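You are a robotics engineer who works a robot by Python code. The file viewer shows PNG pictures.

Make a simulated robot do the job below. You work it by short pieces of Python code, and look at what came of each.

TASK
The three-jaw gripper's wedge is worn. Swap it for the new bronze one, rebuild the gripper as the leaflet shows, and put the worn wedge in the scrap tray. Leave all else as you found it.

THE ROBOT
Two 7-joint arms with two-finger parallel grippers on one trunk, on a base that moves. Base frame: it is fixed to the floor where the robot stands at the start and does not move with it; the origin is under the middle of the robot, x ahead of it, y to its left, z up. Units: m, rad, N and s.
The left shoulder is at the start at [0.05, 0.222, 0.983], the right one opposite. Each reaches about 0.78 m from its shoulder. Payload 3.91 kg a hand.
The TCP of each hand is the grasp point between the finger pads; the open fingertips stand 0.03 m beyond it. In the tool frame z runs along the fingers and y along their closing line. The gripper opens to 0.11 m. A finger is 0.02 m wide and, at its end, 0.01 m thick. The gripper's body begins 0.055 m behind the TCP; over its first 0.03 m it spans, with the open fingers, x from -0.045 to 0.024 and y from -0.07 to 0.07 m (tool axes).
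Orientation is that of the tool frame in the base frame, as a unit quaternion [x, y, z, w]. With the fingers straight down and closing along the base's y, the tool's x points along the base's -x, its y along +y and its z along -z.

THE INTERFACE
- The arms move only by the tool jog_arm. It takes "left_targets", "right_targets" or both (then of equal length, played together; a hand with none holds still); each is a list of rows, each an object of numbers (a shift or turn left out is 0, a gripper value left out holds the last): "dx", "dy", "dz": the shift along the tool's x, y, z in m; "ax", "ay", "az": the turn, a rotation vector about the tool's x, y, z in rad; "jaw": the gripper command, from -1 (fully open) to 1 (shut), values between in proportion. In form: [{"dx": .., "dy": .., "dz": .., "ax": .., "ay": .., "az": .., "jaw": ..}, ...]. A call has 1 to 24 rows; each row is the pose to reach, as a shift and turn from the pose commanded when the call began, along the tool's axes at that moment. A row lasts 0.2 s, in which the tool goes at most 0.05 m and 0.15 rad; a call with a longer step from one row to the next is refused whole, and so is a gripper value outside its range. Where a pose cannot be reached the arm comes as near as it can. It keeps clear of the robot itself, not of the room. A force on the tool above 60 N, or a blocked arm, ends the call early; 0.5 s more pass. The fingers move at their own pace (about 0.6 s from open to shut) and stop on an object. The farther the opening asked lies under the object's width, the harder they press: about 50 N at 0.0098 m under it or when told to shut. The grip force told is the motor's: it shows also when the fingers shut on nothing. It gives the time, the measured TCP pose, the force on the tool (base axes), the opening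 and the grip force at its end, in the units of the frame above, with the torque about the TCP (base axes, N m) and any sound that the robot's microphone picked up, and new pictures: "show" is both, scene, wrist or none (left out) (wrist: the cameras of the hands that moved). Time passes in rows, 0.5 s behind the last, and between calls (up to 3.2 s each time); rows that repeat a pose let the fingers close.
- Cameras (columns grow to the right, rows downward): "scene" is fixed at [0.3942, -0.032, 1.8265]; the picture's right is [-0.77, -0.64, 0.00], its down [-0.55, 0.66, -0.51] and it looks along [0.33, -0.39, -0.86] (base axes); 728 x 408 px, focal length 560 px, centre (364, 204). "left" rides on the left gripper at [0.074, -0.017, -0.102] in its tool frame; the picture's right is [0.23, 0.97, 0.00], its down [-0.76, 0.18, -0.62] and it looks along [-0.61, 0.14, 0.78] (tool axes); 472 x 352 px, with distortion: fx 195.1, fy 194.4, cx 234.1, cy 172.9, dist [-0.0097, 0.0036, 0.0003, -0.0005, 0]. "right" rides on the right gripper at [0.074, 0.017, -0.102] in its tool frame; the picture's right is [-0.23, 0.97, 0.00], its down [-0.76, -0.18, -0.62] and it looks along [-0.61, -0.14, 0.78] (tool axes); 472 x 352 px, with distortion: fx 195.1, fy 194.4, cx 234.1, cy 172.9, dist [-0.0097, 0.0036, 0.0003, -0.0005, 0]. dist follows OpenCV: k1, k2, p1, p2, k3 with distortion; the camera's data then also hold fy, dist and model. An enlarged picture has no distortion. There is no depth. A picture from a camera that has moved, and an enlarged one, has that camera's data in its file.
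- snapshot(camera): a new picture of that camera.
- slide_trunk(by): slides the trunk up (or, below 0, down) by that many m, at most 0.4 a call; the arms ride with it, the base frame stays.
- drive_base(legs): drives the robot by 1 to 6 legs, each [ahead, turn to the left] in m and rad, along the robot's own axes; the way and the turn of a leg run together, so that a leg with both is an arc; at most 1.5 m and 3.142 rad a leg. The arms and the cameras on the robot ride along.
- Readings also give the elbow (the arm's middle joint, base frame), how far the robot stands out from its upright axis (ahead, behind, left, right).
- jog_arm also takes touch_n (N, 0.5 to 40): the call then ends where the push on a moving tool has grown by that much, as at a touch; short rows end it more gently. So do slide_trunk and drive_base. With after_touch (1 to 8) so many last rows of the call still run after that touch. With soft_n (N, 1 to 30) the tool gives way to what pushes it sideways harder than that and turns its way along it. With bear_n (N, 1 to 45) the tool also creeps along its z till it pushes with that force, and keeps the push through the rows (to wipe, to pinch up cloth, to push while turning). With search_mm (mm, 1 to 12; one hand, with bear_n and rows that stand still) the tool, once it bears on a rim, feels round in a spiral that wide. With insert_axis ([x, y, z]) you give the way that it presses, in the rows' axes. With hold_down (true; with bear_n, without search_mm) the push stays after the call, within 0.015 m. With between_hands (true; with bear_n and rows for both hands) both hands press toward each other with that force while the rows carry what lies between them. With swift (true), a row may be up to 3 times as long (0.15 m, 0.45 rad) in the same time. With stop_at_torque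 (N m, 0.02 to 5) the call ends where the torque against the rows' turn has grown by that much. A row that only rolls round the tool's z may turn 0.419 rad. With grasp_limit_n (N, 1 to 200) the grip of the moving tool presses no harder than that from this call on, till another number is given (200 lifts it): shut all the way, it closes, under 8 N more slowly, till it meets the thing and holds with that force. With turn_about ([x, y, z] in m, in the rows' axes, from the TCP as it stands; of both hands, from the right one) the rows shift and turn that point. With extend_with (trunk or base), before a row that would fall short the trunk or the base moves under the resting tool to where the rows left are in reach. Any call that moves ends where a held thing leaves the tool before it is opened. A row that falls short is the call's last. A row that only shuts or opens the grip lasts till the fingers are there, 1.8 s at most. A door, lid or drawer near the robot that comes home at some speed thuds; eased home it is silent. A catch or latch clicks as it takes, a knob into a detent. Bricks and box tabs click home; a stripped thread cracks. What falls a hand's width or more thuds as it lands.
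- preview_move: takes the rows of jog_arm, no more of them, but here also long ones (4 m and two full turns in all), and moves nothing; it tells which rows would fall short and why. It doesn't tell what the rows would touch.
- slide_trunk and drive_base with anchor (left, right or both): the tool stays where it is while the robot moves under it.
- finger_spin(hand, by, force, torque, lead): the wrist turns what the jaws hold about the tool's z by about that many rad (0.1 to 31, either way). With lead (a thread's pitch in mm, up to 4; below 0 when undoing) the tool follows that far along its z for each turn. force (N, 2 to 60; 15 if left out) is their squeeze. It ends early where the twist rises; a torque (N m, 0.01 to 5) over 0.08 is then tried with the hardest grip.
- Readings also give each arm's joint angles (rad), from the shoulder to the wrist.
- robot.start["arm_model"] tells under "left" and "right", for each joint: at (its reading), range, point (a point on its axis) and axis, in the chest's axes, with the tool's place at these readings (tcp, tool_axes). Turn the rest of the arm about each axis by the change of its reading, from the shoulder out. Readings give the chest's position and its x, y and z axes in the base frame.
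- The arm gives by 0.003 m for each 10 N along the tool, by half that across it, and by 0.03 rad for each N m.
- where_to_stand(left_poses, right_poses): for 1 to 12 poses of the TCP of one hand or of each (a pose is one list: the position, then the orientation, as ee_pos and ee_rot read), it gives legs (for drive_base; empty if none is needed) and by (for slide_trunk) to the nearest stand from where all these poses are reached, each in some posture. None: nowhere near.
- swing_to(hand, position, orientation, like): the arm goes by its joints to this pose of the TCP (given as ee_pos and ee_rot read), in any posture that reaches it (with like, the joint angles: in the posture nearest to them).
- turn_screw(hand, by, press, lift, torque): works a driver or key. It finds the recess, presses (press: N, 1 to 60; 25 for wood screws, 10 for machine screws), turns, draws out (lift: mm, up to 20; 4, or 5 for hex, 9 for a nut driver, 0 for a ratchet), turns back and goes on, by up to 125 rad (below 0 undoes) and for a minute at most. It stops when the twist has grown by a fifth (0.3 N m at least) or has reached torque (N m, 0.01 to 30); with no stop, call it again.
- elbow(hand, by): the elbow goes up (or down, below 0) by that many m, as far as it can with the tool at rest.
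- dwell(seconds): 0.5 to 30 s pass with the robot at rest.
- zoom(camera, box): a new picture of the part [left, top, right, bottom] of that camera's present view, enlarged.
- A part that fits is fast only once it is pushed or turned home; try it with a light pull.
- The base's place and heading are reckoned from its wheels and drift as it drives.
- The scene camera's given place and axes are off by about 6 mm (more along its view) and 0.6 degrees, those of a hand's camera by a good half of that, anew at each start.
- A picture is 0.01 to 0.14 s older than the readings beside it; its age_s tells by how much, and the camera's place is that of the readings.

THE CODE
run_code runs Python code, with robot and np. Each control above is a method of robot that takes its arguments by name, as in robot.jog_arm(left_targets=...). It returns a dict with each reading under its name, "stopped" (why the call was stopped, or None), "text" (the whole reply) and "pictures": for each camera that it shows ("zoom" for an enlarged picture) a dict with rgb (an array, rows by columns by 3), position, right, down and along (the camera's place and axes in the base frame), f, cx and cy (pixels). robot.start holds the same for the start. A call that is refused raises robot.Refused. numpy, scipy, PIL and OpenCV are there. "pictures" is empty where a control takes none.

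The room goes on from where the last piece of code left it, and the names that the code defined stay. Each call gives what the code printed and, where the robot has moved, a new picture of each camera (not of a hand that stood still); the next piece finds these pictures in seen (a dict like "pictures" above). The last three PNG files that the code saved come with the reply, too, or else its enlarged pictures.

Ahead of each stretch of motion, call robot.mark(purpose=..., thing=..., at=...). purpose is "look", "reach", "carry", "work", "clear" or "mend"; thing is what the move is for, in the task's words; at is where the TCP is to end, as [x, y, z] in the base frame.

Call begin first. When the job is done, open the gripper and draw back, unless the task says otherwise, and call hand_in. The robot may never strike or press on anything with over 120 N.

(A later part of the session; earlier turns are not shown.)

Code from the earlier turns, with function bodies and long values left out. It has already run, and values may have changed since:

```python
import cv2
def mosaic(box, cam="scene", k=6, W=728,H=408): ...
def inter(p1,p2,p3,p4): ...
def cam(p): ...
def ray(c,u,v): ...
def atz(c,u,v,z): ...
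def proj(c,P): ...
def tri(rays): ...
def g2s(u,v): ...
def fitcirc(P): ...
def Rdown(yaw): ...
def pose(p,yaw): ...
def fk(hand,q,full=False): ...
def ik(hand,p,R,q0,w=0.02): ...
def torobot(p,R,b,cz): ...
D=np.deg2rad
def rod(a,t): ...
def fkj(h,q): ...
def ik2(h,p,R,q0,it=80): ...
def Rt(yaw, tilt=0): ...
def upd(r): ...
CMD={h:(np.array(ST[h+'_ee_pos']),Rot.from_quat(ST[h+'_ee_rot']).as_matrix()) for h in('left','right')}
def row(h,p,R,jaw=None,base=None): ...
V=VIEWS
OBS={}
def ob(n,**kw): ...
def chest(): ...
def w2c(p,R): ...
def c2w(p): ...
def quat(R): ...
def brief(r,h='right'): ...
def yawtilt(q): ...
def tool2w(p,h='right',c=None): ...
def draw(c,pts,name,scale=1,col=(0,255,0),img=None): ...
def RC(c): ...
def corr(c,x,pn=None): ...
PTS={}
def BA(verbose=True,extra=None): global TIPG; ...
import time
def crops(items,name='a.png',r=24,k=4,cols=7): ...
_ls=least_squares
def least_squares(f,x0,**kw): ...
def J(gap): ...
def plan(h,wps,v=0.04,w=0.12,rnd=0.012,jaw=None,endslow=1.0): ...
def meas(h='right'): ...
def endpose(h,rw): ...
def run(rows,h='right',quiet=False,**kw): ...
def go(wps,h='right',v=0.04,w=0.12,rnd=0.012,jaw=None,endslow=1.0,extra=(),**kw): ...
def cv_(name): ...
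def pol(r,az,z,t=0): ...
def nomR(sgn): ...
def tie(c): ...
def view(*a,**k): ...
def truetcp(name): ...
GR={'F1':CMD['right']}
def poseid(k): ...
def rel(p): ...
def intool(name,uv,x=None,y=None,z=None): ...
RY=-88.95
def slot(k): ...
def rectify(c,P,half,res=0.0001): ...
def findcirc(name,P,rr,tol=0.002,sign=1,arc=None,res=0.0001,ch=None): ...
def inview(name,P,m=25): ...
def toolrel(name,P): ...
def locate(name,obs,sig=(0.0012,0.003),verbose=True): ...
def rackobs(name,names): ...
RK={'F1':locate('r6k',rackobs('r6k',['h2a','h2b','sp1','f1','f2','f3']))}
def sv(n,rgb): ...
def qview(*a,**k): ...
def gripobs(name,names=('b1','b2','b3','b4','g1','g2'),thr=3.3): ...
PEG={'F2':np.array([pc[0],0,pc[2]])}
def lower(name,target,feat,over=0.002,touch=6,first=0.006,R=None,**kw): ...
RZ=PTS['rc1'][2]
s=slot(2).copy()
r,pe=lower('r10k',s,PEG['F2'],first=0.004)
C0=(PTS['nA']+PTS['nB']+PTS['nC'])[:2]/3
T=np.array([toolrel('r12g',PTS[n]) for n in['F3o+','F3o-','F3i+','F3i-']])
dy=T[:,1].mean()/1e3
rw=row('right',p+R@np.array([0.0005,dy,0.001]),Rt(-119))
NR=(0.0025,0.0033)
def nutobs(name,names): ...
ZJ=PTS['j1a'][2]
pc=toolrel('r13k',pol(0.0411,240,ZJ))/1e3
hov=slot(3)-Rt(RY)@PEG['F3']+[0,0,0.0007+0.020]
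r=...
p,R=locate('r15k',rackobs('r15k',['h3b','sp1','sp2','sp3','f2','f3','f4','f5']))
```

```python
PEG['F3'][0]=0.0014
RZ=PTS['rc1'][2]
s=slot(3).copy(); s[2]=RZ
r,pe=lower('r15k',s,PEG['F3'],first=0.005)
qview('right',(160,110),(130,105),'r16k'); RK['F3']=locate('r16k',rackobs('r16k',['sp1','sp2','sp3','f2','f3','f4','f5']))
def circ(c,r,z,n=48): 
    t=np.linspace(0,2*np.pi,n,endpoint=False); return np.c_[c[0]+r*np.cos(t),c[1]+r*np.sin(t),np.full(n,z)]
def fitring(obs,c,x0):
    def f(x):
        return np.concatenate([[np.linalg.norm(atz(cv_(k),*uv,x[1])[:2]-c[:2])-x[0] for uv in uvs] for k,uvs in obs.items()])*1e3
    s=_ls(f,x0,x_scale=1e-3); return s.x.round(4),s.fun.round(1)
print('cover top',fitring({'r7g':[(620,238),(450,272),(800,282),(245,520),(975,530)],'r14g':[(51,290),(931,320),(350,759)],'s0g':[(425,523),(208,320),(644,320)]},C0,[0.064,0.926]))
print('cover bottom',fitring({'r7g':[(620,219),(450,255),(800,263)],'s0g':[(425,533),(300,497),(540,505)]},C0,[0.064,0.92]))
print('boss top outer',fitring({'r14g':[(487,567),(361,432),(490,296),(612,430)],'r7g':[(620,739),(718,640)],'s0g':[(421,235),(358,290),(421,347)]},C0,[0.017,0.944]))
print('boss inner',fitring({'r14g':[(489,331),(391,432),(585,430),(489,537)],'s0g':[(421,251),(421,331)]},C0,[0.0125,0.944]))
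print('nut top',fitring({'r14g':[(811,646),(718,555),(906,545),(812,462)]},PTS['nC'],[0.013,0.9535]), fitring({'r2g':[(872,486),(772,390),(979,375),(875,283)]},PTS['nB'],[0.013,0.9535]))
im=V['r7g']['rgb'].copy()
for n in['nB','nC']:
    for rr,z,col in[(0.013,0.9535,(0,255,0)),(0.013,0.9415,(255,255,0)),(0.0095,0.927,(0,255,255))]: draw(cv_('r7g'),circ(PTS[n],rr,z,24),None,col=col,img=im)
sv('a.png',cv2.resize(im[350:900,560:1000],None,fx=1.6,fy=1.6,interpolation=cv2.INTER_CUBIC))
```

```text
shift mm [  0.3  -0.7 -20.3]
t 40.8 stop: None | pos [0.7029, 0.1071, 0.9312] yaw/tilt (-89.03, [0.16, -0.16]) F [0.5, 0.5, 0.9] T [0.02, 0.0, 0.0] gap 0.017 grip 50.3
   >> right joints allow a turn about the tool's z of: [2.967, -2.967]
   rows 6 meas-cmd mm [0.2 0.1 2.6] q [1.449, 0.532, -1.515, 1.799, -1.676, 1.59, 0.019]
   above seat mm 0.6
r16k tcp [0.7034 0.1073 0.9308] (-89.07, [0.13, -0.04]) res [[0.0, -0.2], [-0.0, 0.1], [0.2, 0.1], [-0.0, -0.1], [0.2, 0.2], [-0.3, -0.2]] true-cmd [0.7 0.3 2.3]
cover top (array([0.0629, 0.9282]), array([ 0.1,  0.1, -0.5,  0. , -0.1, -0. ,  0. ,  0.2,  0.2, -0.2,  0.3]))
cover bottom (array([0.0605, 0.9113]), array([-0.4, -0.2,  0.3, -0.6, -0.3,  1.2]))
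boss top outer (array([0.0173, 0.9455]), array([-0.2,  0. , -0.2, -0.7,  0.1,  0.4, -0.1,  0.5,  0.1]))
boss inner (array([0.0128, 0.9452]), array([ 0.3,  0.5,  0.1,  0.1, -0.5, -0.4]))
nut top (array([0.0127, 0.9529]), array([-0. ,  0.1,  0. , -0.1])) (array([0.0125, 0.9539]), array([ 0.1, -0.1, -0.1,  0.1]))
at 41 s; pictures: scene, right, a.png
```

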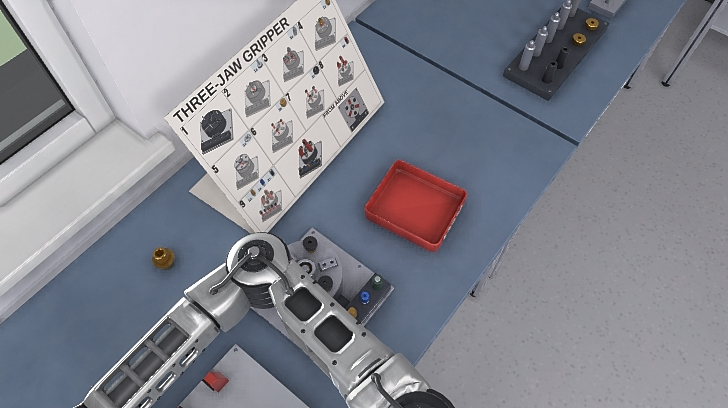

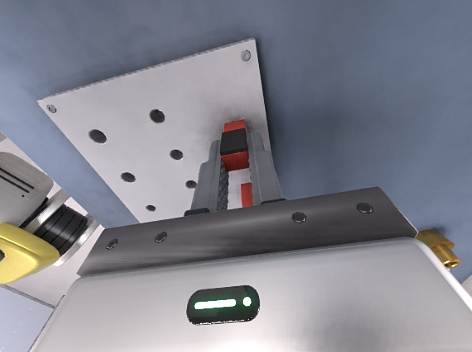

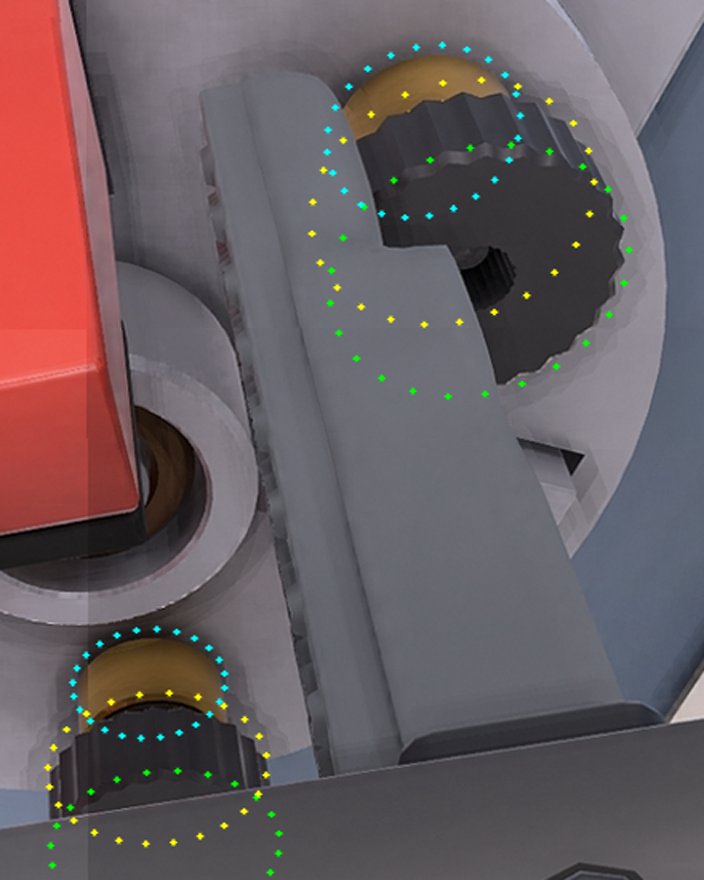

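```python
robot.mark(purpose="clear",thing="the right red finger",at=(pe+[0,0,0.05]).tolist())
CMD['right']=(RK['F3'][0]-[0,0,0.001],RK['F3'][1]); p,R=CMD['right']
run([row('right',p+[0,0,0.001],R,J(0.036)),row('right',p+[0,0,0.003],R)],quiet=True)
pN=np.r_[PTS['nB'][:2],0.9775]
robot.mark(purpose="reach",thing="the left thumb nut",at=pN.tolist())
p,R=CMD['right']
r=go([(p+[0,0,0.055],R),(np.array([0.725,-0.12,1.01]),Rt(-100)),(pN+[0,0,0.035],Rt(-110)),(pN,Rt(-110))],v=0.036,rnd=0.01,endslow=0.7)
qview('right',(240,110),(130,105),'r17k'); locate('r17k',gripobs('r17k'))
print(toolrel('r17k',PTS['nB']))
c=view('right',(238,140),(50,45),'r17g')
im=draw(cv_('r17g'),circ(PTS['nB'],0.0127,0.9535,24),'r17g.png')
```

```text
t 45.0 stop: None | pos [0.7363, -0.2273, 0.9746] yaw/tilt (-109.95, [-0.07, 0.09]) F [0.0, 0.7, -0.9] T [-0.02, -0.01, -0.03] gap 0.0363 grip 0.1
   >> right joints allow a turn about the tool's z of: [3.316, -2.443]
   rows 14 meas-cmd mm [ 0.9 -1.1 -2.9] q [1.403, 1.573, -1.36, 2.014, -1.552, 1.609, -0.436]
r17k tcp [ 0.7357 -0.228   0.9761] (-110.05, [0.01, 0.05]) res [[0.4, -0.2], [0.0, -0.1], [-0.1, 0.3], [-0.2, 0.2]] true-cmd [ 0.3 -1.8 -1.4]
[ 1.61 -0.91 22.66]
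at 45 s; pictures: scene, right, r17g.png
```

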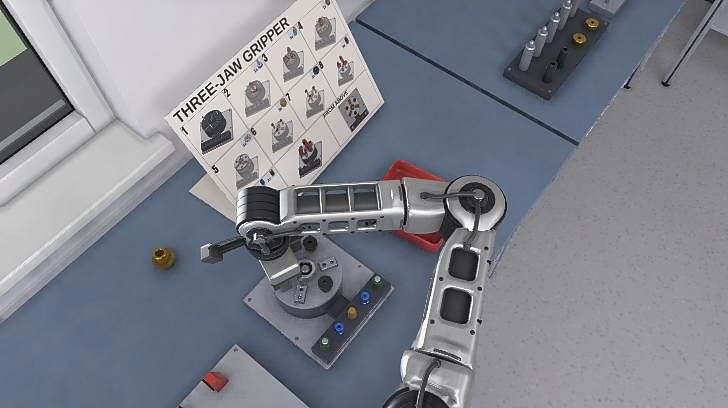

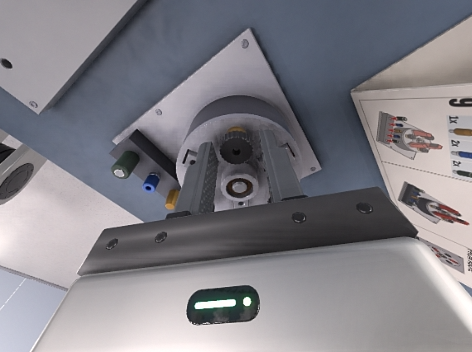

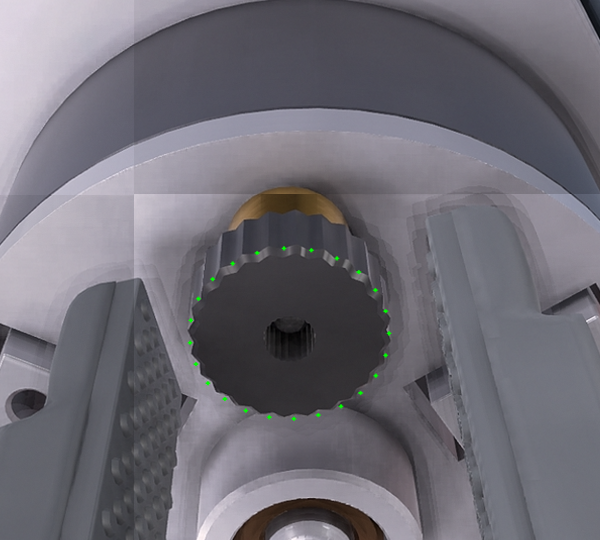

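```python
CMD['right']=truetcp('r17k'); p,R=CMD['right']
pt=np.r_[PTS['nB'][:2],0.977]
r=run([row('right',pt,Rt(-110),J(0.032))],quiet=True)
robot.mark(purpose="work",thing="the left thumb nut",at=pt.tolist())
r=upd(robot.finger_spin(hand='right',by=-6.28,force=15,torque=0.8,lead=-1.0)); brief(r); print(r['right_joint angles'])
CMD['right']=meas()
qview('right',(240,110),(130,105),'r18k'); locate('r18k',gripobs('r18k'))
c=view('right',(238,140),(50,45),'r18g')
im=draw(cv_('r18g'),circ(PTS['nB'],0.0127,0.9535,24),'r18g.png')
```

```text
t 78.6 stop: None | pos [0.7358, -0.2248, 0.9781] yaw/tilt (-109.95, [-0.51, -0.08]) F [0.4, 0.4, -0.1] T [0.01, 0.03, 0.0] gap 0.0397 grip 0.1
   >> fingers rolled: -6.283
   >> strokes: 4
[0.962, 1.557, -0.906, 2.009, -1.55, 1.632, -0.431]
r18k tcp [ 0.736  -0.2256  0.9784] (-109.87, [-0.41, -0.07]) res [[0.4, -0.2], [-0.1, -0.1], [-0.0, 0.1], [-0.1, 0.2]] true-cmd [ 0.2 -0.8  0.3]
at 79 s; pictures: scene, right, r18g.png
```

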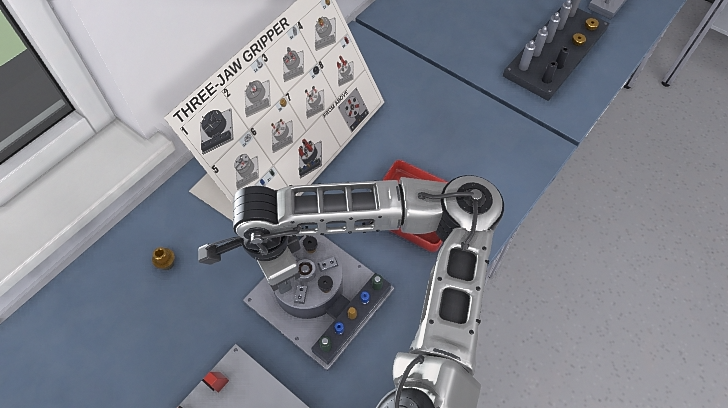

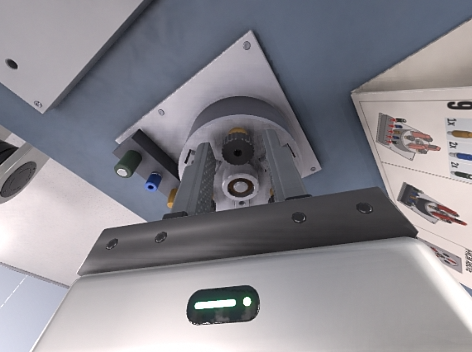

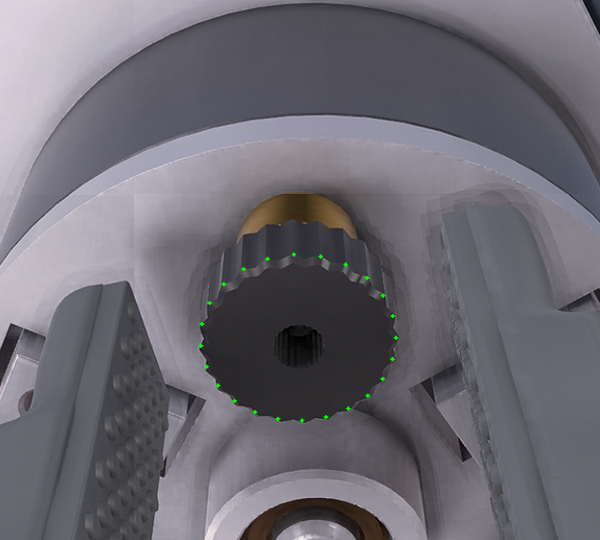

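```python
def zaxis(name,uv,c):
    o,d=ray(cv_(name),*uv); t=((np.array(c[:2])-o[:2])@d[:2])/(d[:2]@d[:2]); P=o+t*d; return P[2],np.linalg.norm(P[:2]-c[:2])
print(zaxis('r17g',(291,340),PTS['nB']),zaxis('r18g',(298,347),PTS['nB']))
t0=time.time()
r=upd(robot.finger_spin(hand='right',by=-31,force=15,lead=-1.0)); brief(r); print(r['right_joint angles'], time.time()-t0)
CMD['right']=meas()
qview('right',(240,110),(130,105),'r19k'); locate('r19k',gripobs('r19k'))
c=view('right',(238,140),(50,45),'r19g')
im=draw(cv_('r19g'),circ(PTS['nB'],0.0127,0.9535+0.006,24),'r19g.png')
```

```text
(np.float64(0.9540937939868379), np.float64(0.00028432507702302005)) (np.float64(0.9548654598267623), np.float64(2.60712328204731e-05))
t 150.3 stop: None | pos [0.7353, -0.2262, 0.9814] yaw/tilt (11.48, [0.46, -1.11]) F [-0.2, -0.8, 0.1] T [-0.06, 0.02, 0.01] gap 0.0389 grip 0.1
   >> fingers rolled: -17.802
   >> strokes: 7
[0.529, 1.548, -0.454, 2.025, -1.573, 1.656, -2.538] 39.17780423164368
r19k tcp [ 0.7351 -0.2256  0.9813] (11.51, [0.33, -1.07]) res [[0.1, -0.0]] true-cmd [-0.2  0.6 -0.1]
at 150 s; pictures: scene, right, r19g.png
```

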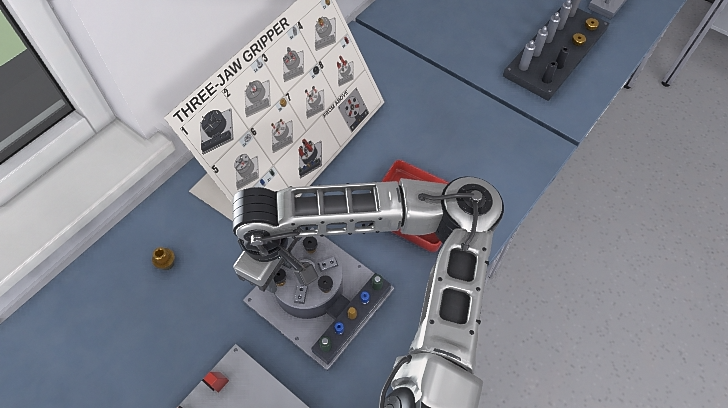

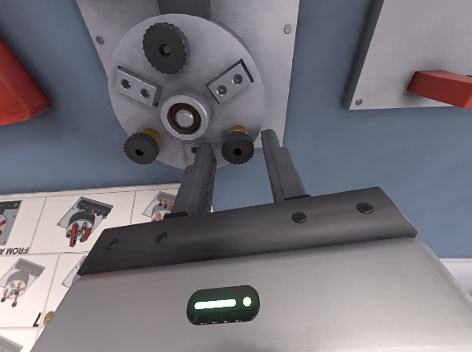

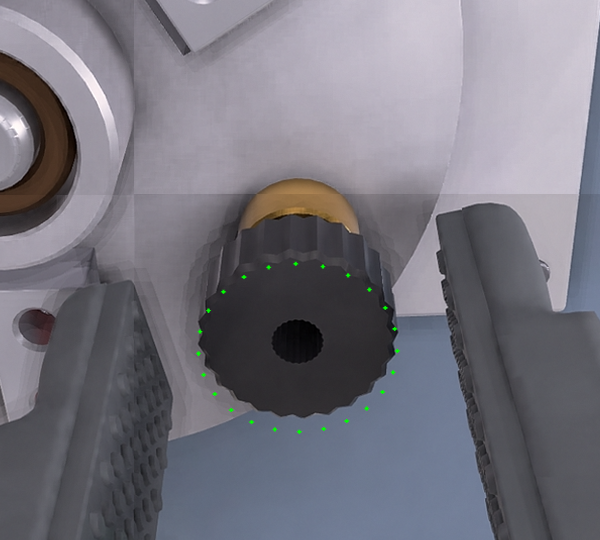

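```python
NR=(0.0028,0.0035)
qview('right',(210,90),(130,88),'r19k'); locate('r19k',gripobs('r19k')+nutobs('r19k',['nA','nC']))
print(zaxis('r19g',(297,341),PTS['nB']))
r=upd(robot.finger_spin(hand='right',by=-31,force=15,lead=-0.9)); brief(r); print(r['right_joint angles'])
CMD['right']=meas()
qview('right',(240,110),(130,105),'r20k'); locate('r20k',gripobs('r20k'))
c=view('right',(238,140),(50,45),'r20g')
```

```text
nA [-0.2  0.5] 2.92 1.91
nC [ 0. -0.] 3.3 3.2
r19k tcp [ 0.7352 -0.226   0.9813] (11.55, [0.22, -0.92]) res [[-0.5, -0.2], [0.9, 0.7], [-1.4, 0.1], [1.6, -0.7]] true-cmd [-0.1  0.2 -0.1]
(np.float64(0.9572297870219999), np.float64(0.00037768818902617914))
t 166.5 stop: it has come off its thread and is still held | pos [0.7361, -0.2243, 0.9888] yaw/tilt (11.59, [0.45, -0.99]) F [-0.9, -0.9, -0.5] T [-0.01, 0.0, 0.01] gap 0.0246 grip 13.2
   >> fingers rolled: -3.142
   >> strokes: 2
   >> stopped: it has come off its thread and is still held
[0.51, 1.539, -0.408, 2.019, -1.567, 1.682, -2.539]
r20k tcp [ 0.7358 -0.2254  0.9876] (11.58, [0.32, -0.96]) res [[0.0, 0.1], [-0.2, -0.2]] true-cmd [-0.3 -1.1 -1.2]
at 167 s; pictures: scene, right, r20g.png
```

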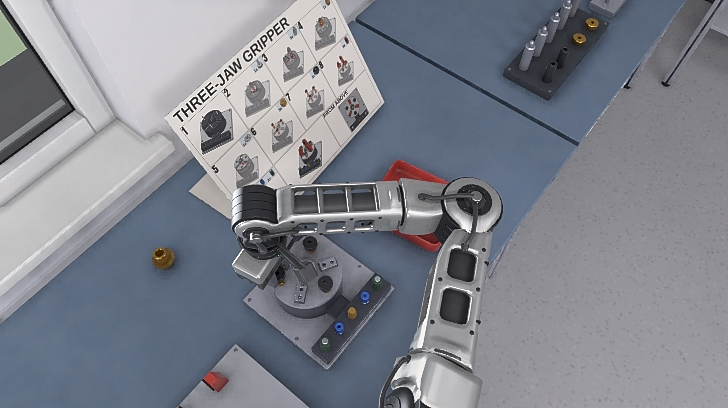

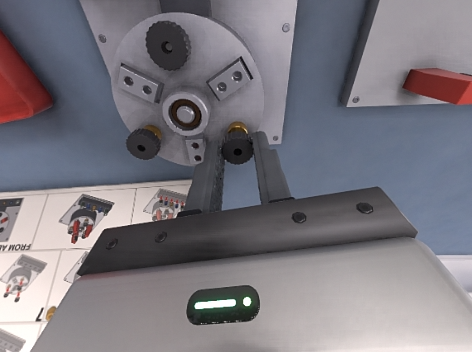

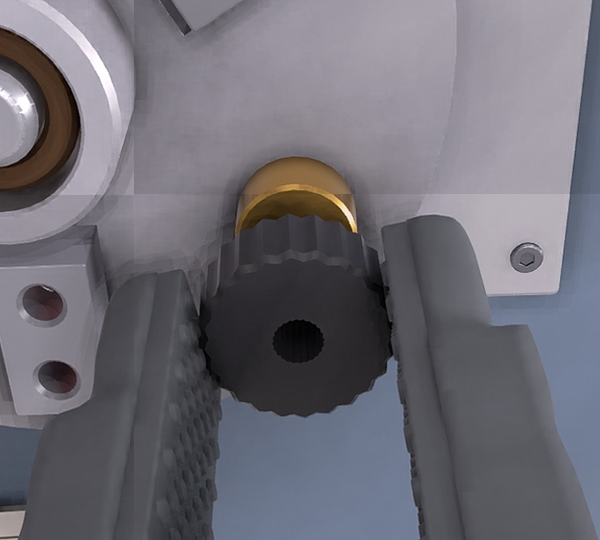

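```python
print('nut top in tool',intool('r20g',(298.5,341),z=0.024).round(4),'bottom rim',intool('r20g',(292,215),x=0.0127).round(4))
def rackxy(a,b): # a along rack x, b along rack y from spacer hole 1
    t=D(1.05); return PTS['sp1'][:2]+a*np.array([np.cos(t),np.sin(t)])+b*np.array([-np.sin(t),np.cos(t)])
NS={'nB':rackxy(-0.003,-0.05),'nC':rackxy(-0.003,-0.09),'nA':rackxy(-0.003,-0.13)}
CMD['right']=truetcp('r20k'); p,R=CMD['right']
pe=np.r_[NS['nB'],RZ+0.036]
robot.mark(purpose="carry",thing="the left thumb nut",at=pe.tolist())
r=go([(p+[0,0,0.022],R),(np.array([0.665,-0.11,1.005]),Rt(-45)),(pe+[0,-0.008,0.05],Rt(-83)),(pe+[0,0,0.007],Rt(RY))],v=0.036,w=0.135,rnd=0.008,endslow=0.7)
qview('right',(200,100),(150,98),'r21k'); p,R=locate('r21k',rackobs('r21k',['sp1','sp2','sp3','f1','f2','f3','f4']))
c=view('right',(238,140),(50,45),'r21g')
```

```text
nut top in tool [-0.     0.     0.024] bottom rim [0.0127 0.0021 0.0338]
t 170.1 stop: None | pos [0.6398, 0.006, 0.9184] yaw/tilt (-88.54, [0.24, 0.25]) F [0.2, -0.7, -0.3] T [0.03, 0.01, 0.02] gap 0.0242 grip 48.6
   >> right joints allow a turn about the tool's z of: [2.967, -3.142]
   rows 16 meas-cmd mm [ 0.  -1.1 -0.3] q [1.108, 0.853, -1.23, 2.264, -1.82, 1.742, 0.084]
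r21k tcp [0.6394 0.0062 0.9172] (-88.62, [0.29, 0.28]) res [[-0.1, 0.0], [-0.2, 0.2], [-0.3, -0.2], [0.4, 0.0]] true-cmd [-0.4 -0.9 -1.5]
at 170 s; pictures: scene, right, r21g.png
```

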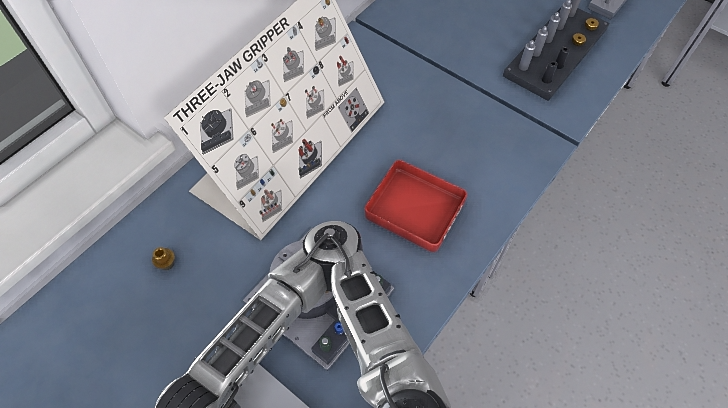

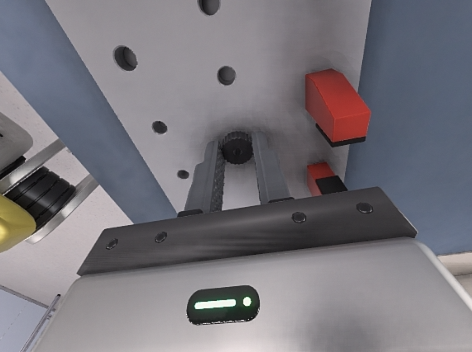

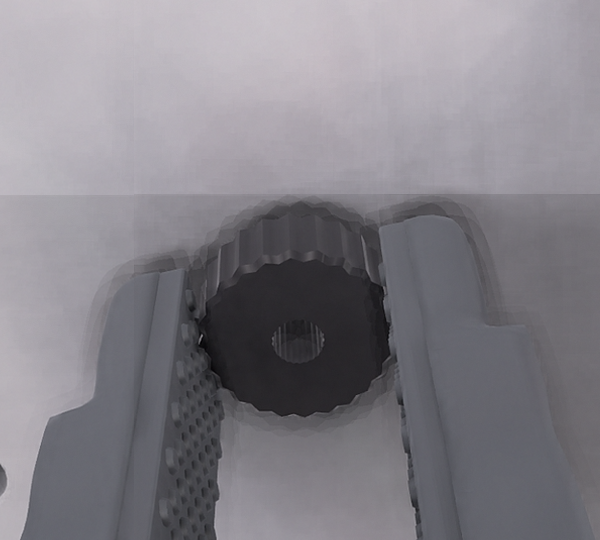

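```python
CMD['right']=truetcp('r21k'); p,R=CMD['right']
r=run([row('right',p-[0,0,d],R) for d in (0.003,0.005,0.007,0.0085,0.010)],touch_n=2.5)
qview('right',(200,100),(150,98),'r22k'); RK['nB']=locate('r22k',rackobs('r22k',['sp1','sp2','f1','f2','f3','f4']))
print('tcp above rack',RK['nB'][0][2]-RZ)
c=view('right',(238,140),(40,35),'r22g')
```

```text
t 171.1 stop: stopped in row 3 (right hand): the force on the tool changed by as much as was asked; the commanded pose now lies on the row's line, as far along as the tool got | pos [0.6394, 0.0063, 0.9157] yaw/tilt (-88.54, [0.16, 0.16]) F [-0.2, 0.1, 1.5] T [-0.01, -0.01, 0.02] gap 0.0242 grip 48.6
   >> right joints allow a turn about the tool's z of: [2.967, -3.142]
   >> stopped in row 3 (right hand): the force on the tool changed by as much as was asked; the commanded pose now lies on the row's line, as far along as the tool got
   rows 5 meas-cmd mm [0.  0.1 8.5] q [1.105, 0.853, -1.23, 2.26, -1.822, 1.74, 0.08]
r22k tcp [0.6398 0.0063 0.9158] (-88.56, [0.21, 0.22]) res [[0.1, 0.1], [0.1, 0.0], [-0.3, -0.1], [0.1, -0.0]] true-cmd [0.4 0.  0.1]
tcp above rack 0.04013348416049822
at 171 s; pictures: scene, r22g.png
```

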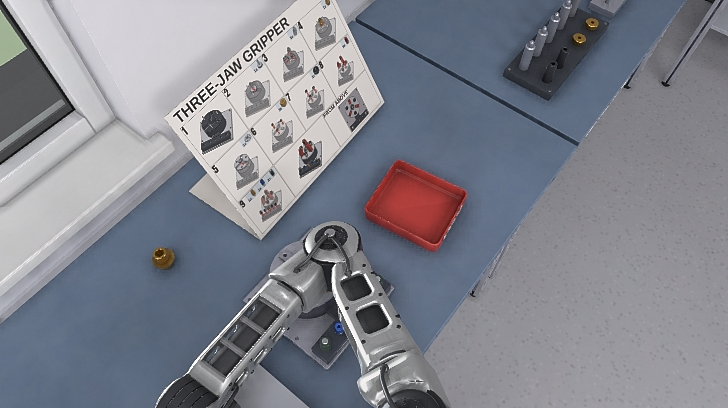

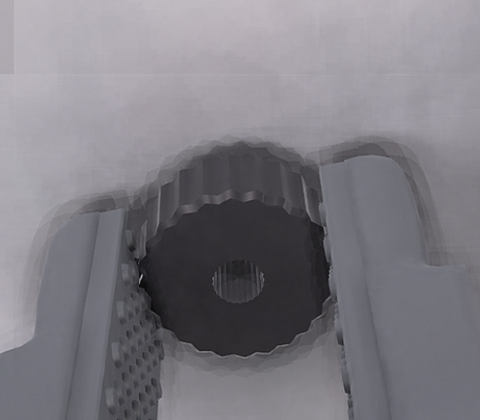

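```python
def release(gap,up=0.002,thing=None,relax=0.0):
    p,R=CMD['right']
    if thing: robot.mark(purpose="clear",thing=thing,at=(p+[0,0,0.03]).tolist())
    return run([row('right',p+[0,0,relax],R,J(gap)),row('right',p+[0,0,relax+up],R)],quiet=True)
CMD['right']=RK['nB']
release(0.036,thing="the left thumb nut")
pN=np.r_[PTS['nC'][:2],0.9785]
robot.mark(purpose="reach",thing="the right thumb nut",at=pN.tolist())
p,R=CMD['right']
r=go([(p+[0,0,0.04],R),(np.array([0.66,-0.12,1.01]),Rt(-112)),(pN+[0,0,0.035],Rt(-150)),(pN,Rt(-150))],v=0.036,w=0.135,rnd=0.01,endslow=0.7)
qview('right',(240,110),(130,105),'r23k'); locate('r23k',gripobs('r23k')+nutobs('r23k',['nC']))
print(toolrel('r23k',PTS['nC']))
view('scene',[0.735,-0.225,0.94],(22,18),'s23')
c=view('right',(238,100),(70,85),'r23g')
im=draw(cv_('r23g'),circ(PTS['nC'],0.0127,0.9535,24),'r23g.png')
```

```text
t 175.3 stop: None | pos [0.7348, -0.3054, 0.9803] yaw/tilt (-150.2, [-0.16, -0.28]) F [0.4, 0.7, -0.3] T [0.03, 0.01, 0.0] gap 0.0363 grip 0.1
   >> right joints allow a turn about the tool's z of: [2.967, -2.967]
   rows 14 meas-cmd mm [-2.1  0.6  1.8] q [1.103, 1.738, -1.096, 1.902, -1.499, 1.564, 0.003]
nC [ 0. -0.] 3.28 2.25
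r23k tcp [ 0.7347 -0.3052  0.9802] (-150.22, [-0.17, -0.29]) res [[0.4, -0.8], [0.3, 0.6], [-0.2, 0.4], [-0.3, -0.3]] true-cmd [-2.2  0.7  1.7]
[ 1.64  1.63 26.66]
at 175 s; pictures: scene, right, s23.png, r23g.png
```

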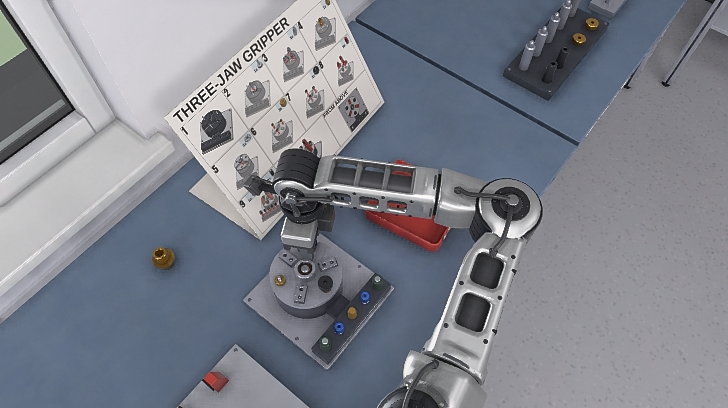

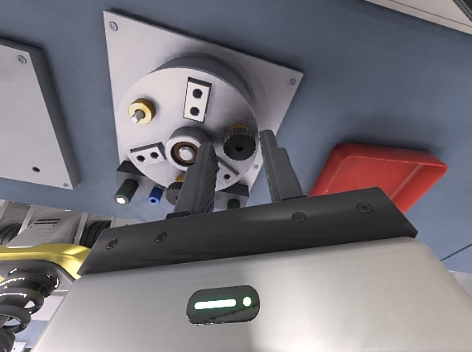

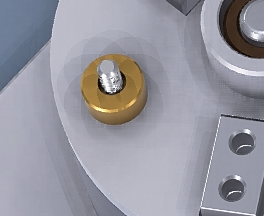

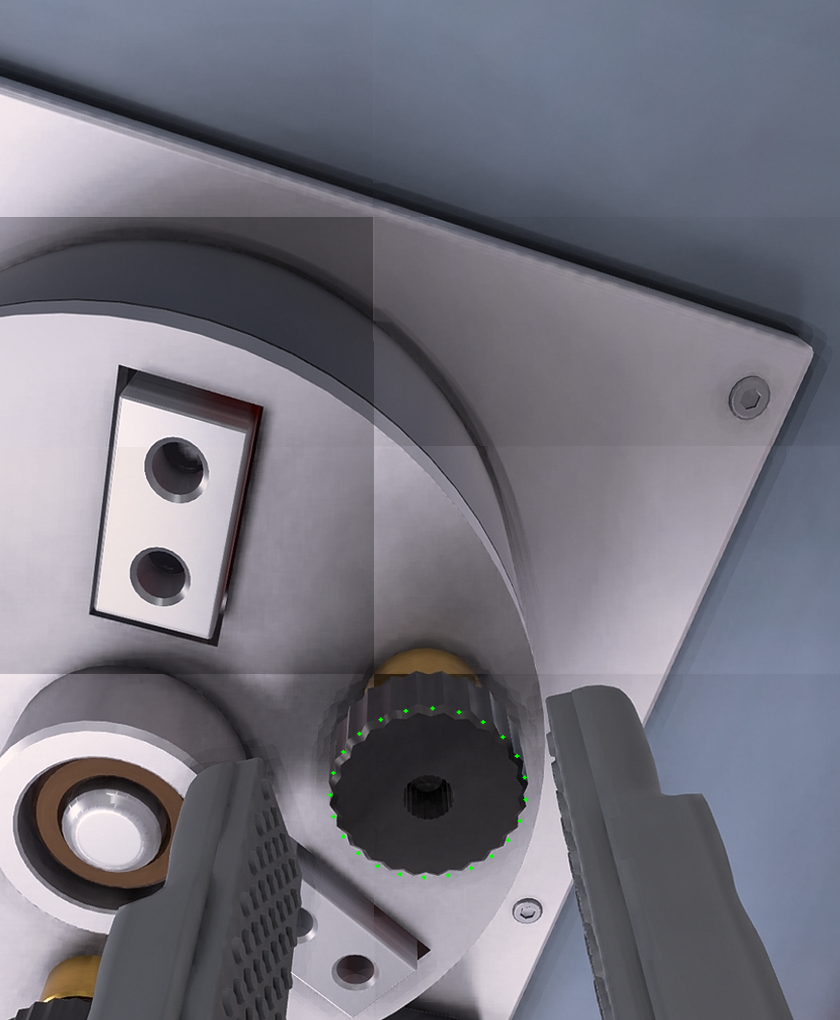

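```python
def undo(n,vname,yaw,thing):
    CMD['right']=truetcp(vname); p,R=CMD['right']
    pt=np.r_[PTS[n][:2],0.977]
    run([row('right',pt,Rt(yaw),J(0.032))],quiet=True)
    robot.mark(purpose="work",thing=thing,at=(pt+[0,0,0.01]).tolist())
    tot=0
    for i in range(3):
        r=upd(robot.finger_spin(hand='right',by=-31,force=15,lead=-1.0,**({'torque':0.8} if i==0 else {}))); brief(r)
        if r['stopped']: break
    CMD['right']=meas(); return r
r=undo('nC','r23k',-150,"the right thumb nut")
qview('right',(240,110),(130,105),'r24k'); locate('r24k',gripobs('r24k'))
c=view('right',(238,140),(40,40),'r24g')
```

```text
t 248.2 stop: None | pos [0.7377, -0.3052, 0.9777] yaw/tilt (0.34, [0.23, -0.46]) F [-0.6, 0.1, -0.7] T [0.04, -0.02, 0.01] gap 0.0599 grip 0.1
   >> fingers rolled: -15.184
   >> strokes: 6
t 304.0 stop: it has come off its thread and is still held | pos [0.7364, -0.3062, 0.986] yaw/tilt (0.57, [0.57, 0.0]) F [-1.0, 0.3, -0.2] T [0.0, -0.01, -0.01] gap 0.0244 grip 14.3
   >> fingers rolled: -12.566
   >> strokes: 5
   >> stopped: it has come off its thread and is still held
r24k tcp [ 0.7363 -0.3055  0.9855] (0.63, [0.54, 0.04]) res [[0.0, 0.1], [0.1, -0.1]] true-cmd [-0.1  0.7 -0.5]
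at 304 s; pictures: scene, right, r24g.png
```

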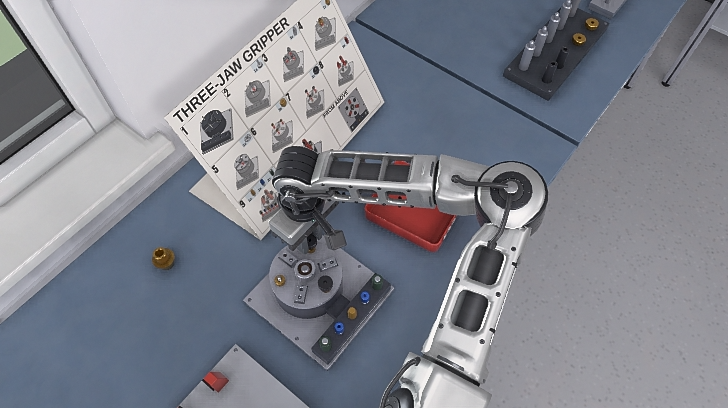

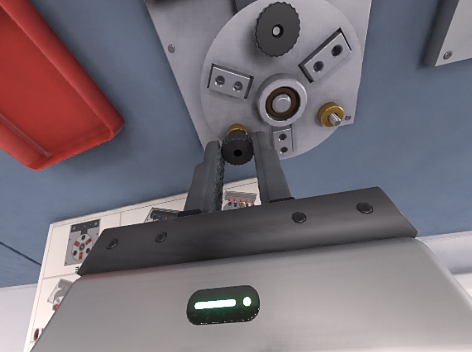

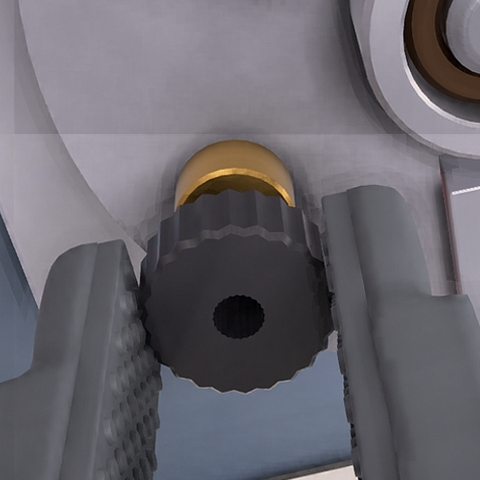

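```python
def nut_depth(name,uv):
    o=intool(name,uv,x=0.0); return o
print(nut_depth('r24g',(239,317)),nut_depth('r20g',(298.5,341)))
def park_nut(n,vname,ztop,thing,vn):
    CMD['right']=truetcp(vname); p,R=CMD['right']
    pe=np.r_[NS[n],RZ+ztop+0.016]
    robot.mark(purpose="carry",thing=thing,at=pe.tolist())
    y0=yawtilt(quat(R))[0]
    r=go([(p+[0,0,0.026],R),(np.array([0.655,pe[1]-0.07,1.008]),Rt((y0+2*RY)/3)),(pe+[0,-0.004,0.045],Rt(-86)),(pe+[0,0,0.007],Rt(RY))],v=0.036,w=0.135,rnd=0.008,endslow=0.7)
    p,R=CMD['right']
    r=run([row('right',p-[0,0,d],R) for d in (0.003,0.005,0.007,0.0085,0.010,0.0115)],touch_n=2.5)
    qview('right',(200,100),(150,98),vn); RK[n]=locate(vn,rackobs(vn,['sp1','f1','f2','f3']))
    print('tcp above rack',RK[n][0][2]-RZ); CMD['right']=RK[n]
    return r
r=park_nut('nC','r24k',0.0225,"the right thumb nut",'r25k')
if r['stopped'] and abs(RK['nC'][0][2]-RZ-0.0385)<0.002:
    release(0.036,thing="the right thumb nut")
    pN=np.r_[PTS['nA'][:2],0.979]
    robot.mark(purpose="reach",thing="the near thumb nut",at=pN.tolist())
    p,R=CMD['right']
    r=go([(p+[0,0,0.045],R),(np.array([0.655,-0.15,1.005]),Rt(-118)),(pN+[0,0,0.03],Rt(-150)),(pN,Rt(-150))],v=0.036,w=0.135,rnd=0.01,endslow=0.7)
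    qview('right',(240,110),(130,105),'r26k'); locate('r26k',gripobs('r26k')+nutobs('r26k',['nA']))
    print(toolrel('r26k',PTS['nA']))
    c=view('right',(238,85),(85,83),'r26g')
    im=draw(cv_('r26g'),circ(PTS['nA'],0.0127,0.9535,24),'r26g.png')
```

```text
[0.00000000e+00 7.02699868e-05 2.24656438e-02] [0.00000000e+00 2.39411374e-05 2.39194069e-02]
t 307.4 stop: None | pos [0.6409, -0.0331, 0.92] yaw/tilt (-88.87, [0.08, -0.08]) F [-0.6, 0.2, -0.5] T [0.01, 0.0, -0.01] gap 0.0242 grip 47.5
   >> right joints allow a turn about the tool's z of: [2.967, -2.967]
   rows 15 meas-cmd mm [ 0.4 -0.2 -1.2] q [0.976, 0.986, -1.08, 2.328, -1.822, 1.768, -0.014]
t 308.8 stop: stopped in row 4 (right hand): the force on the tool changed by as much as was asked; the commanded pose now lies on the row's line, as far along as the tool got | pos [0.6413, -0.0332, 0.915] yaw/tilt (-88.7, [0.08, -0.08]) F [-0.2, 0.2, 0.4] T [-0.01, -0.06, -0.03] gap 0.0242 grip 47.5
   >> right joints allow a turn about the tool's z of: [2.967, -2.967]
   >> stopped in row 4 (right hand): the force on the tool changed by as much as was asked; the commanded pose now lies on the row's line, as far along as the tool got
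   rows 6 meas-cmd mm [ 0.8 -0.3  5.3] q [0.963, 0.986, -1.089, 2.328, -1.84, 1.759, -0.016]
r25k tcp [ 0.6401 -0.0333  0.9148] (-88.66, [0.15, -0.06]) res [[0.0, -0.2], [-0.1, 0.2], [0.0, -0.0]] true-cmd [-1.2 -0.1 -0.2]
tcp above rack 0.03911740473145631
t 312.3 stop: None | pos [0.6657, -0.2674, 0.9784] yaw/tilt (-150.45, [0.14, -0.08]) F [0.5, -0.6, 0.6] T [0.02, -0.03, -0.04] gap 0.0359 grip 0.1
   >> right joints allow a turn about the tool's z of: [2.793, -3.142]
   rows 12 meas-cmd mm [-1.3 -0.  -0.6] q [0.995, 1.916, -1.058, 2.227, -1.447, 1.431, 0.176]
nA [-0.7  0.5] 3.28 2.28
r26k tcp [ 0.6662 -0.2682  0.978 ] (-150.41, [0.05, -0.15]) res [[0.6, -0.1], [-0.5, 0.6], [0.1, -0.4]] true-cmd [-0.8 -0.8 -1. ]
[ 1.16 -0.37 24.43]
at 312 s; pictures: scene, right, r26g.png
```

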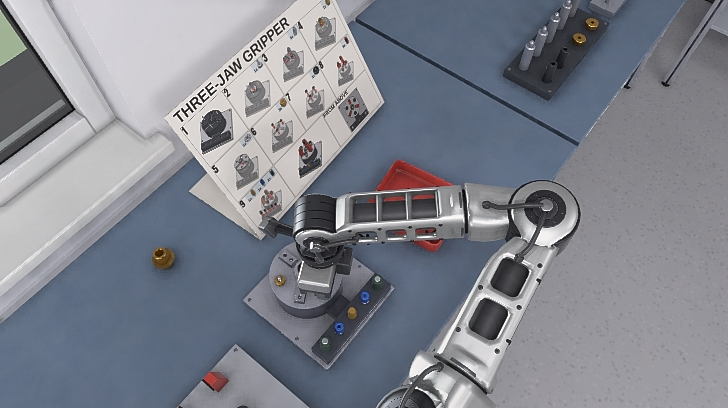

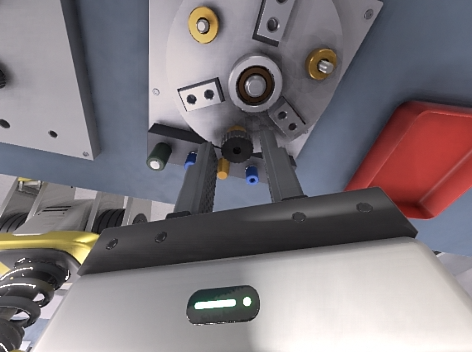

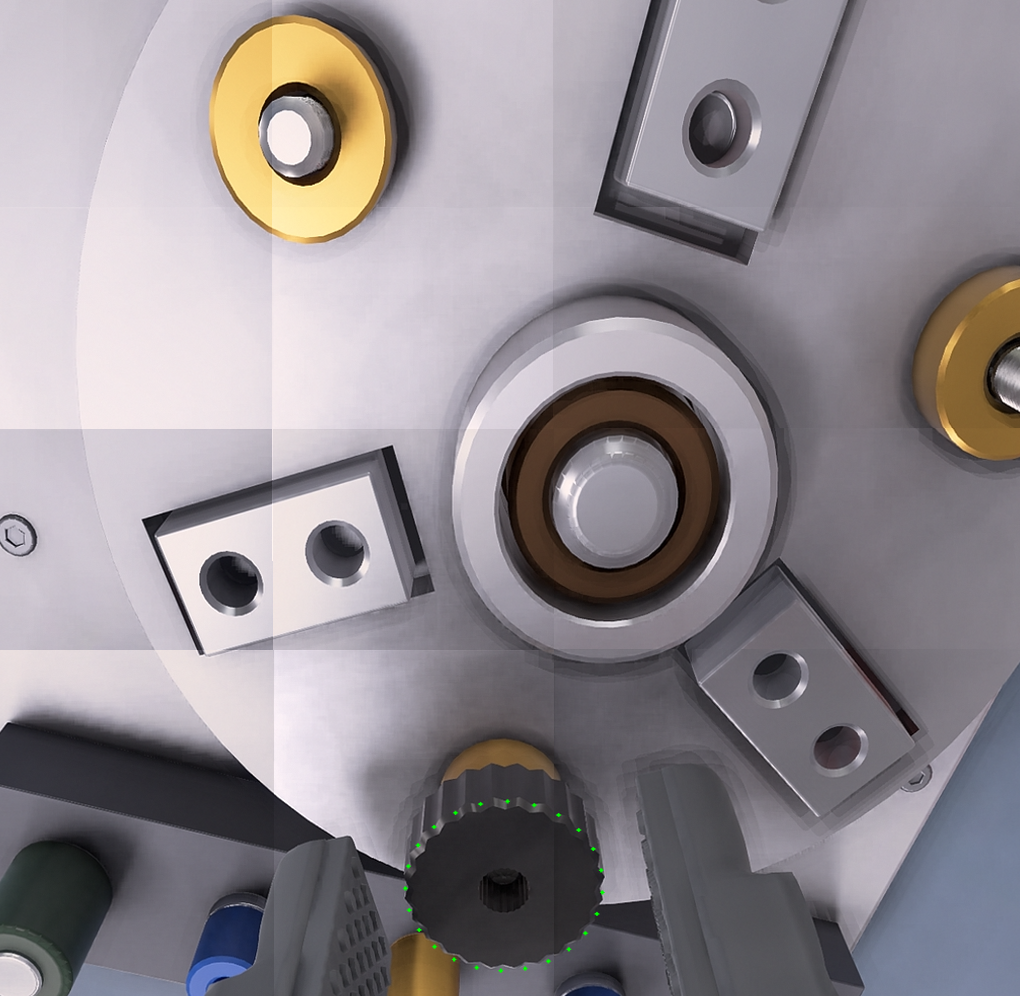

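```python
r=undo('nA','r26k',-150,"the near thumb nut")
qview('right',(240,110),(130,105),'r27k'); locate('r27k',gripobs('r27k'))
c=view('right',(238,140),(40,40),'r27g')
```

```text
t 385.2 stop: None | pos [0.6673, -0.2671, 0.9817] yaw/tilt (11.02, [-0.4, -0.61]) F [1.1, 0.8, -0.8] T [-0.01, -0.01, -0.03] gap 0.0399 grip 0.1
   >> fingers rolled: -18.5
   >> strokes: 7
t 426.7 stop: it has come off its thread and is still held | pos [0.6671, -0.2672, 0.9862] yaw/tilt (11.36, [0.06, -0.57]) F [-0.4, 0.4, 0.2] T [-0.01, 0.0, -0.01] gap 0.0245 grip 14.2
   >> fingers rolled: -9.425
   >> strokes: 4
   >> stopped: it has come off its thread and is still held
r27k tcp [ 0.6678 -0.2673  0.9864] (11.24, [-0.13, -0.54]) res [[-0.1, -0.2], [-0.4, -0.7], [0.1, 0.1], [-0.0, 0.0], [0.3, 0.5]] true-cmd [ 0.7 -0.1  0.2]
at 427 s; pictures: scene, right, r27g.png
```

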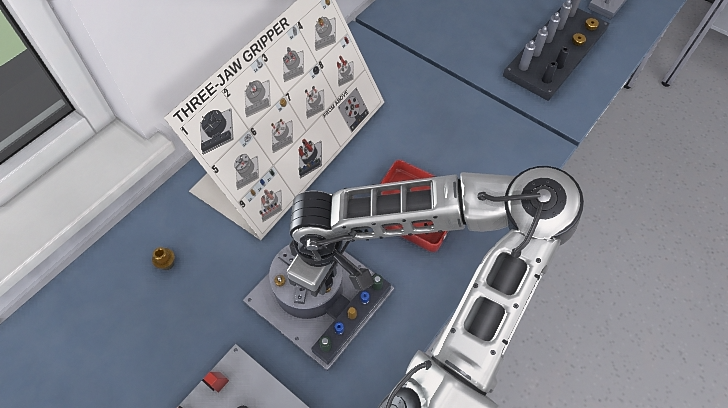

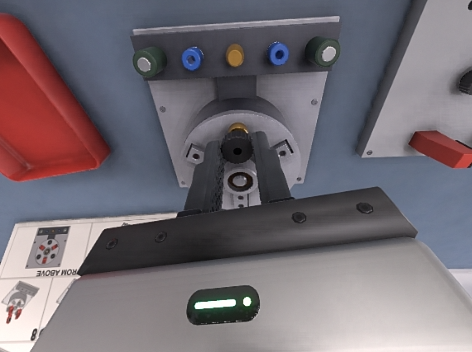

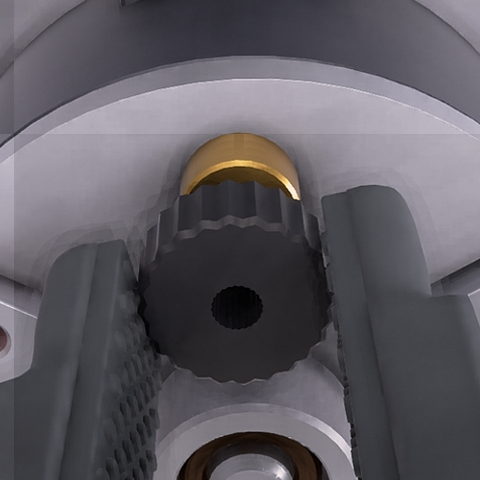

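```python
print(nut_depth('r27g',(237,307)))
r=park_nut('nA','r27k',0.0245,"the near thumb nut",'r28k')
print('stud top',tri([ray(cv_('r26g'),289,137),ray(cv_('s23'),106.5,67)]))
for vk in ['r23k','r24k','r26k']:
    if inview(vk,np.r_[PTS['nB'][:2],0.948]):
        for z in [0.946,0.948,0.950]:
            uv,Q,rad,sc=findcirc(vk,np.r_[PTS['nB'][:2],z],(0.0016,0.0023),tol=0.002,sign=0); print(vk,z,Q.round(4),round(rad*1e3,2),round(sc,1),end=' | ')
        print()
print('spacer top',fitring({'r26g':[(300,17),(211,125),(305,241),(389,130)],'r20g':[(293,184)],'s23':[(112,54),(81,84),(112,111),(143,84)]},PTS['nB'],[0.009,0.938]))
print('spacer foot',fitring({'r20g':[(293,156)],'r17g':[(286,187)],'s23':[(114,124)]},PTS['nB'],[0.009,0.928]))
print(PTS['nB'])
```

```text
[ 0.         -0.00016171  0.02495716]
t 430.6 stop: None | pos [0.6404, -0.0728, 0.9244] yaw/tilt (-88.7, [0.08, 0.08]) F [-0.5, -0.6, 0.0] T [0.01, -0.01, 0.0] gap 0.0241 grip 48.9
   >> right joints allow a turn about the tool's z of: [3.142, -2.793]
   rows 17 meas-cmd mm [-0.8  0.1  1.2] q [0.789, 1.114, -0.853, 2.384, -1.801, 1.789, -0.127]
t 432.2 stop: stopped in row 6 (right hand): the force on the tool changed by as much as was asked; the commanded pose now lies on the row's line, as far along as the tool got | pos [0.641, -0.0718, 0.9149] yaw/tilt (-88.54, [0.16, 0.0]) F [-0.2, 0.3, -0.7] T [0.04, -0.03, 0.02] gap 0.0241 grip 49.1
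   >> right joints allow a turn about the tool's z of: [3.142, -2.793]
   >> stopped in row 6 (right hand): the force on the tool changed by as much as was asked; the commanded pose now lies on the row's line, as far along as the tool got
   rows 6 meas-cmd mm [-0.2  1.1  3.2] q [0.768, 1.115, -0.867, 2.381, -1.829, 1.772, -0.134]
r28k tcp [ 0.6405 -0.0729  0.9158] (-88.58, [0.1, 0.02]) res [[-0.0, 0.3], [-0.0, -0.2]] true-cmd [-0.5 -1.1  0.9]
tcp above rack 0.04013544563013449
stud top (array([ 0.73548815, -0.22607818,  0.94880885]), [0.0001191307372503845, 0.00011913073725037626])
r23k 0.946 [ 0.7338 -0.225   0.946 ] 2.02 4.3 | r23k 0.948 [ 0.7349 -0.2258  0.948 ] 2.0 4.3 | r23k 0.95 [ 0.736  -0.2266  0.95  ] 1.98 4.3 | 
r24k 0.946 [ 0.737  -0.2252  0.946 ] 2.02 3.2 | r24k 0.948 [ 0.7359 -0.2261  0.948 ] 2.0 3.2 | r24k 0.95 [ 0.7348 -0.227   0.95  ] 1.98 3.2 | 
r26k 0.946 [ 0.7352 -0.2258  0.946 ] 2.02 5.8 | r26k 0.948 [ 0.7353 -0.2261  0.948 ] 1.98 5.8 | r26k 0.95 [ 0.7354 -0.2263  0.95  ] 1.95 5.8 | 
spacer top (array([0.0088, 0.9375]), array([-0. ,  0.3,  0. , -0.4,  0.2, -0.1,  0.1, -0.1, -0. ]))
spacer foot (array([0.0085, 0.9271]), array([ 0.1, -0.1, -0.1]))
[ 0.73542674 -0.22620735  0.95342828]
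at 432 s; pictures: scene, right, 756_zoom.png, 757_zoom.png, 758_zoom.png
```

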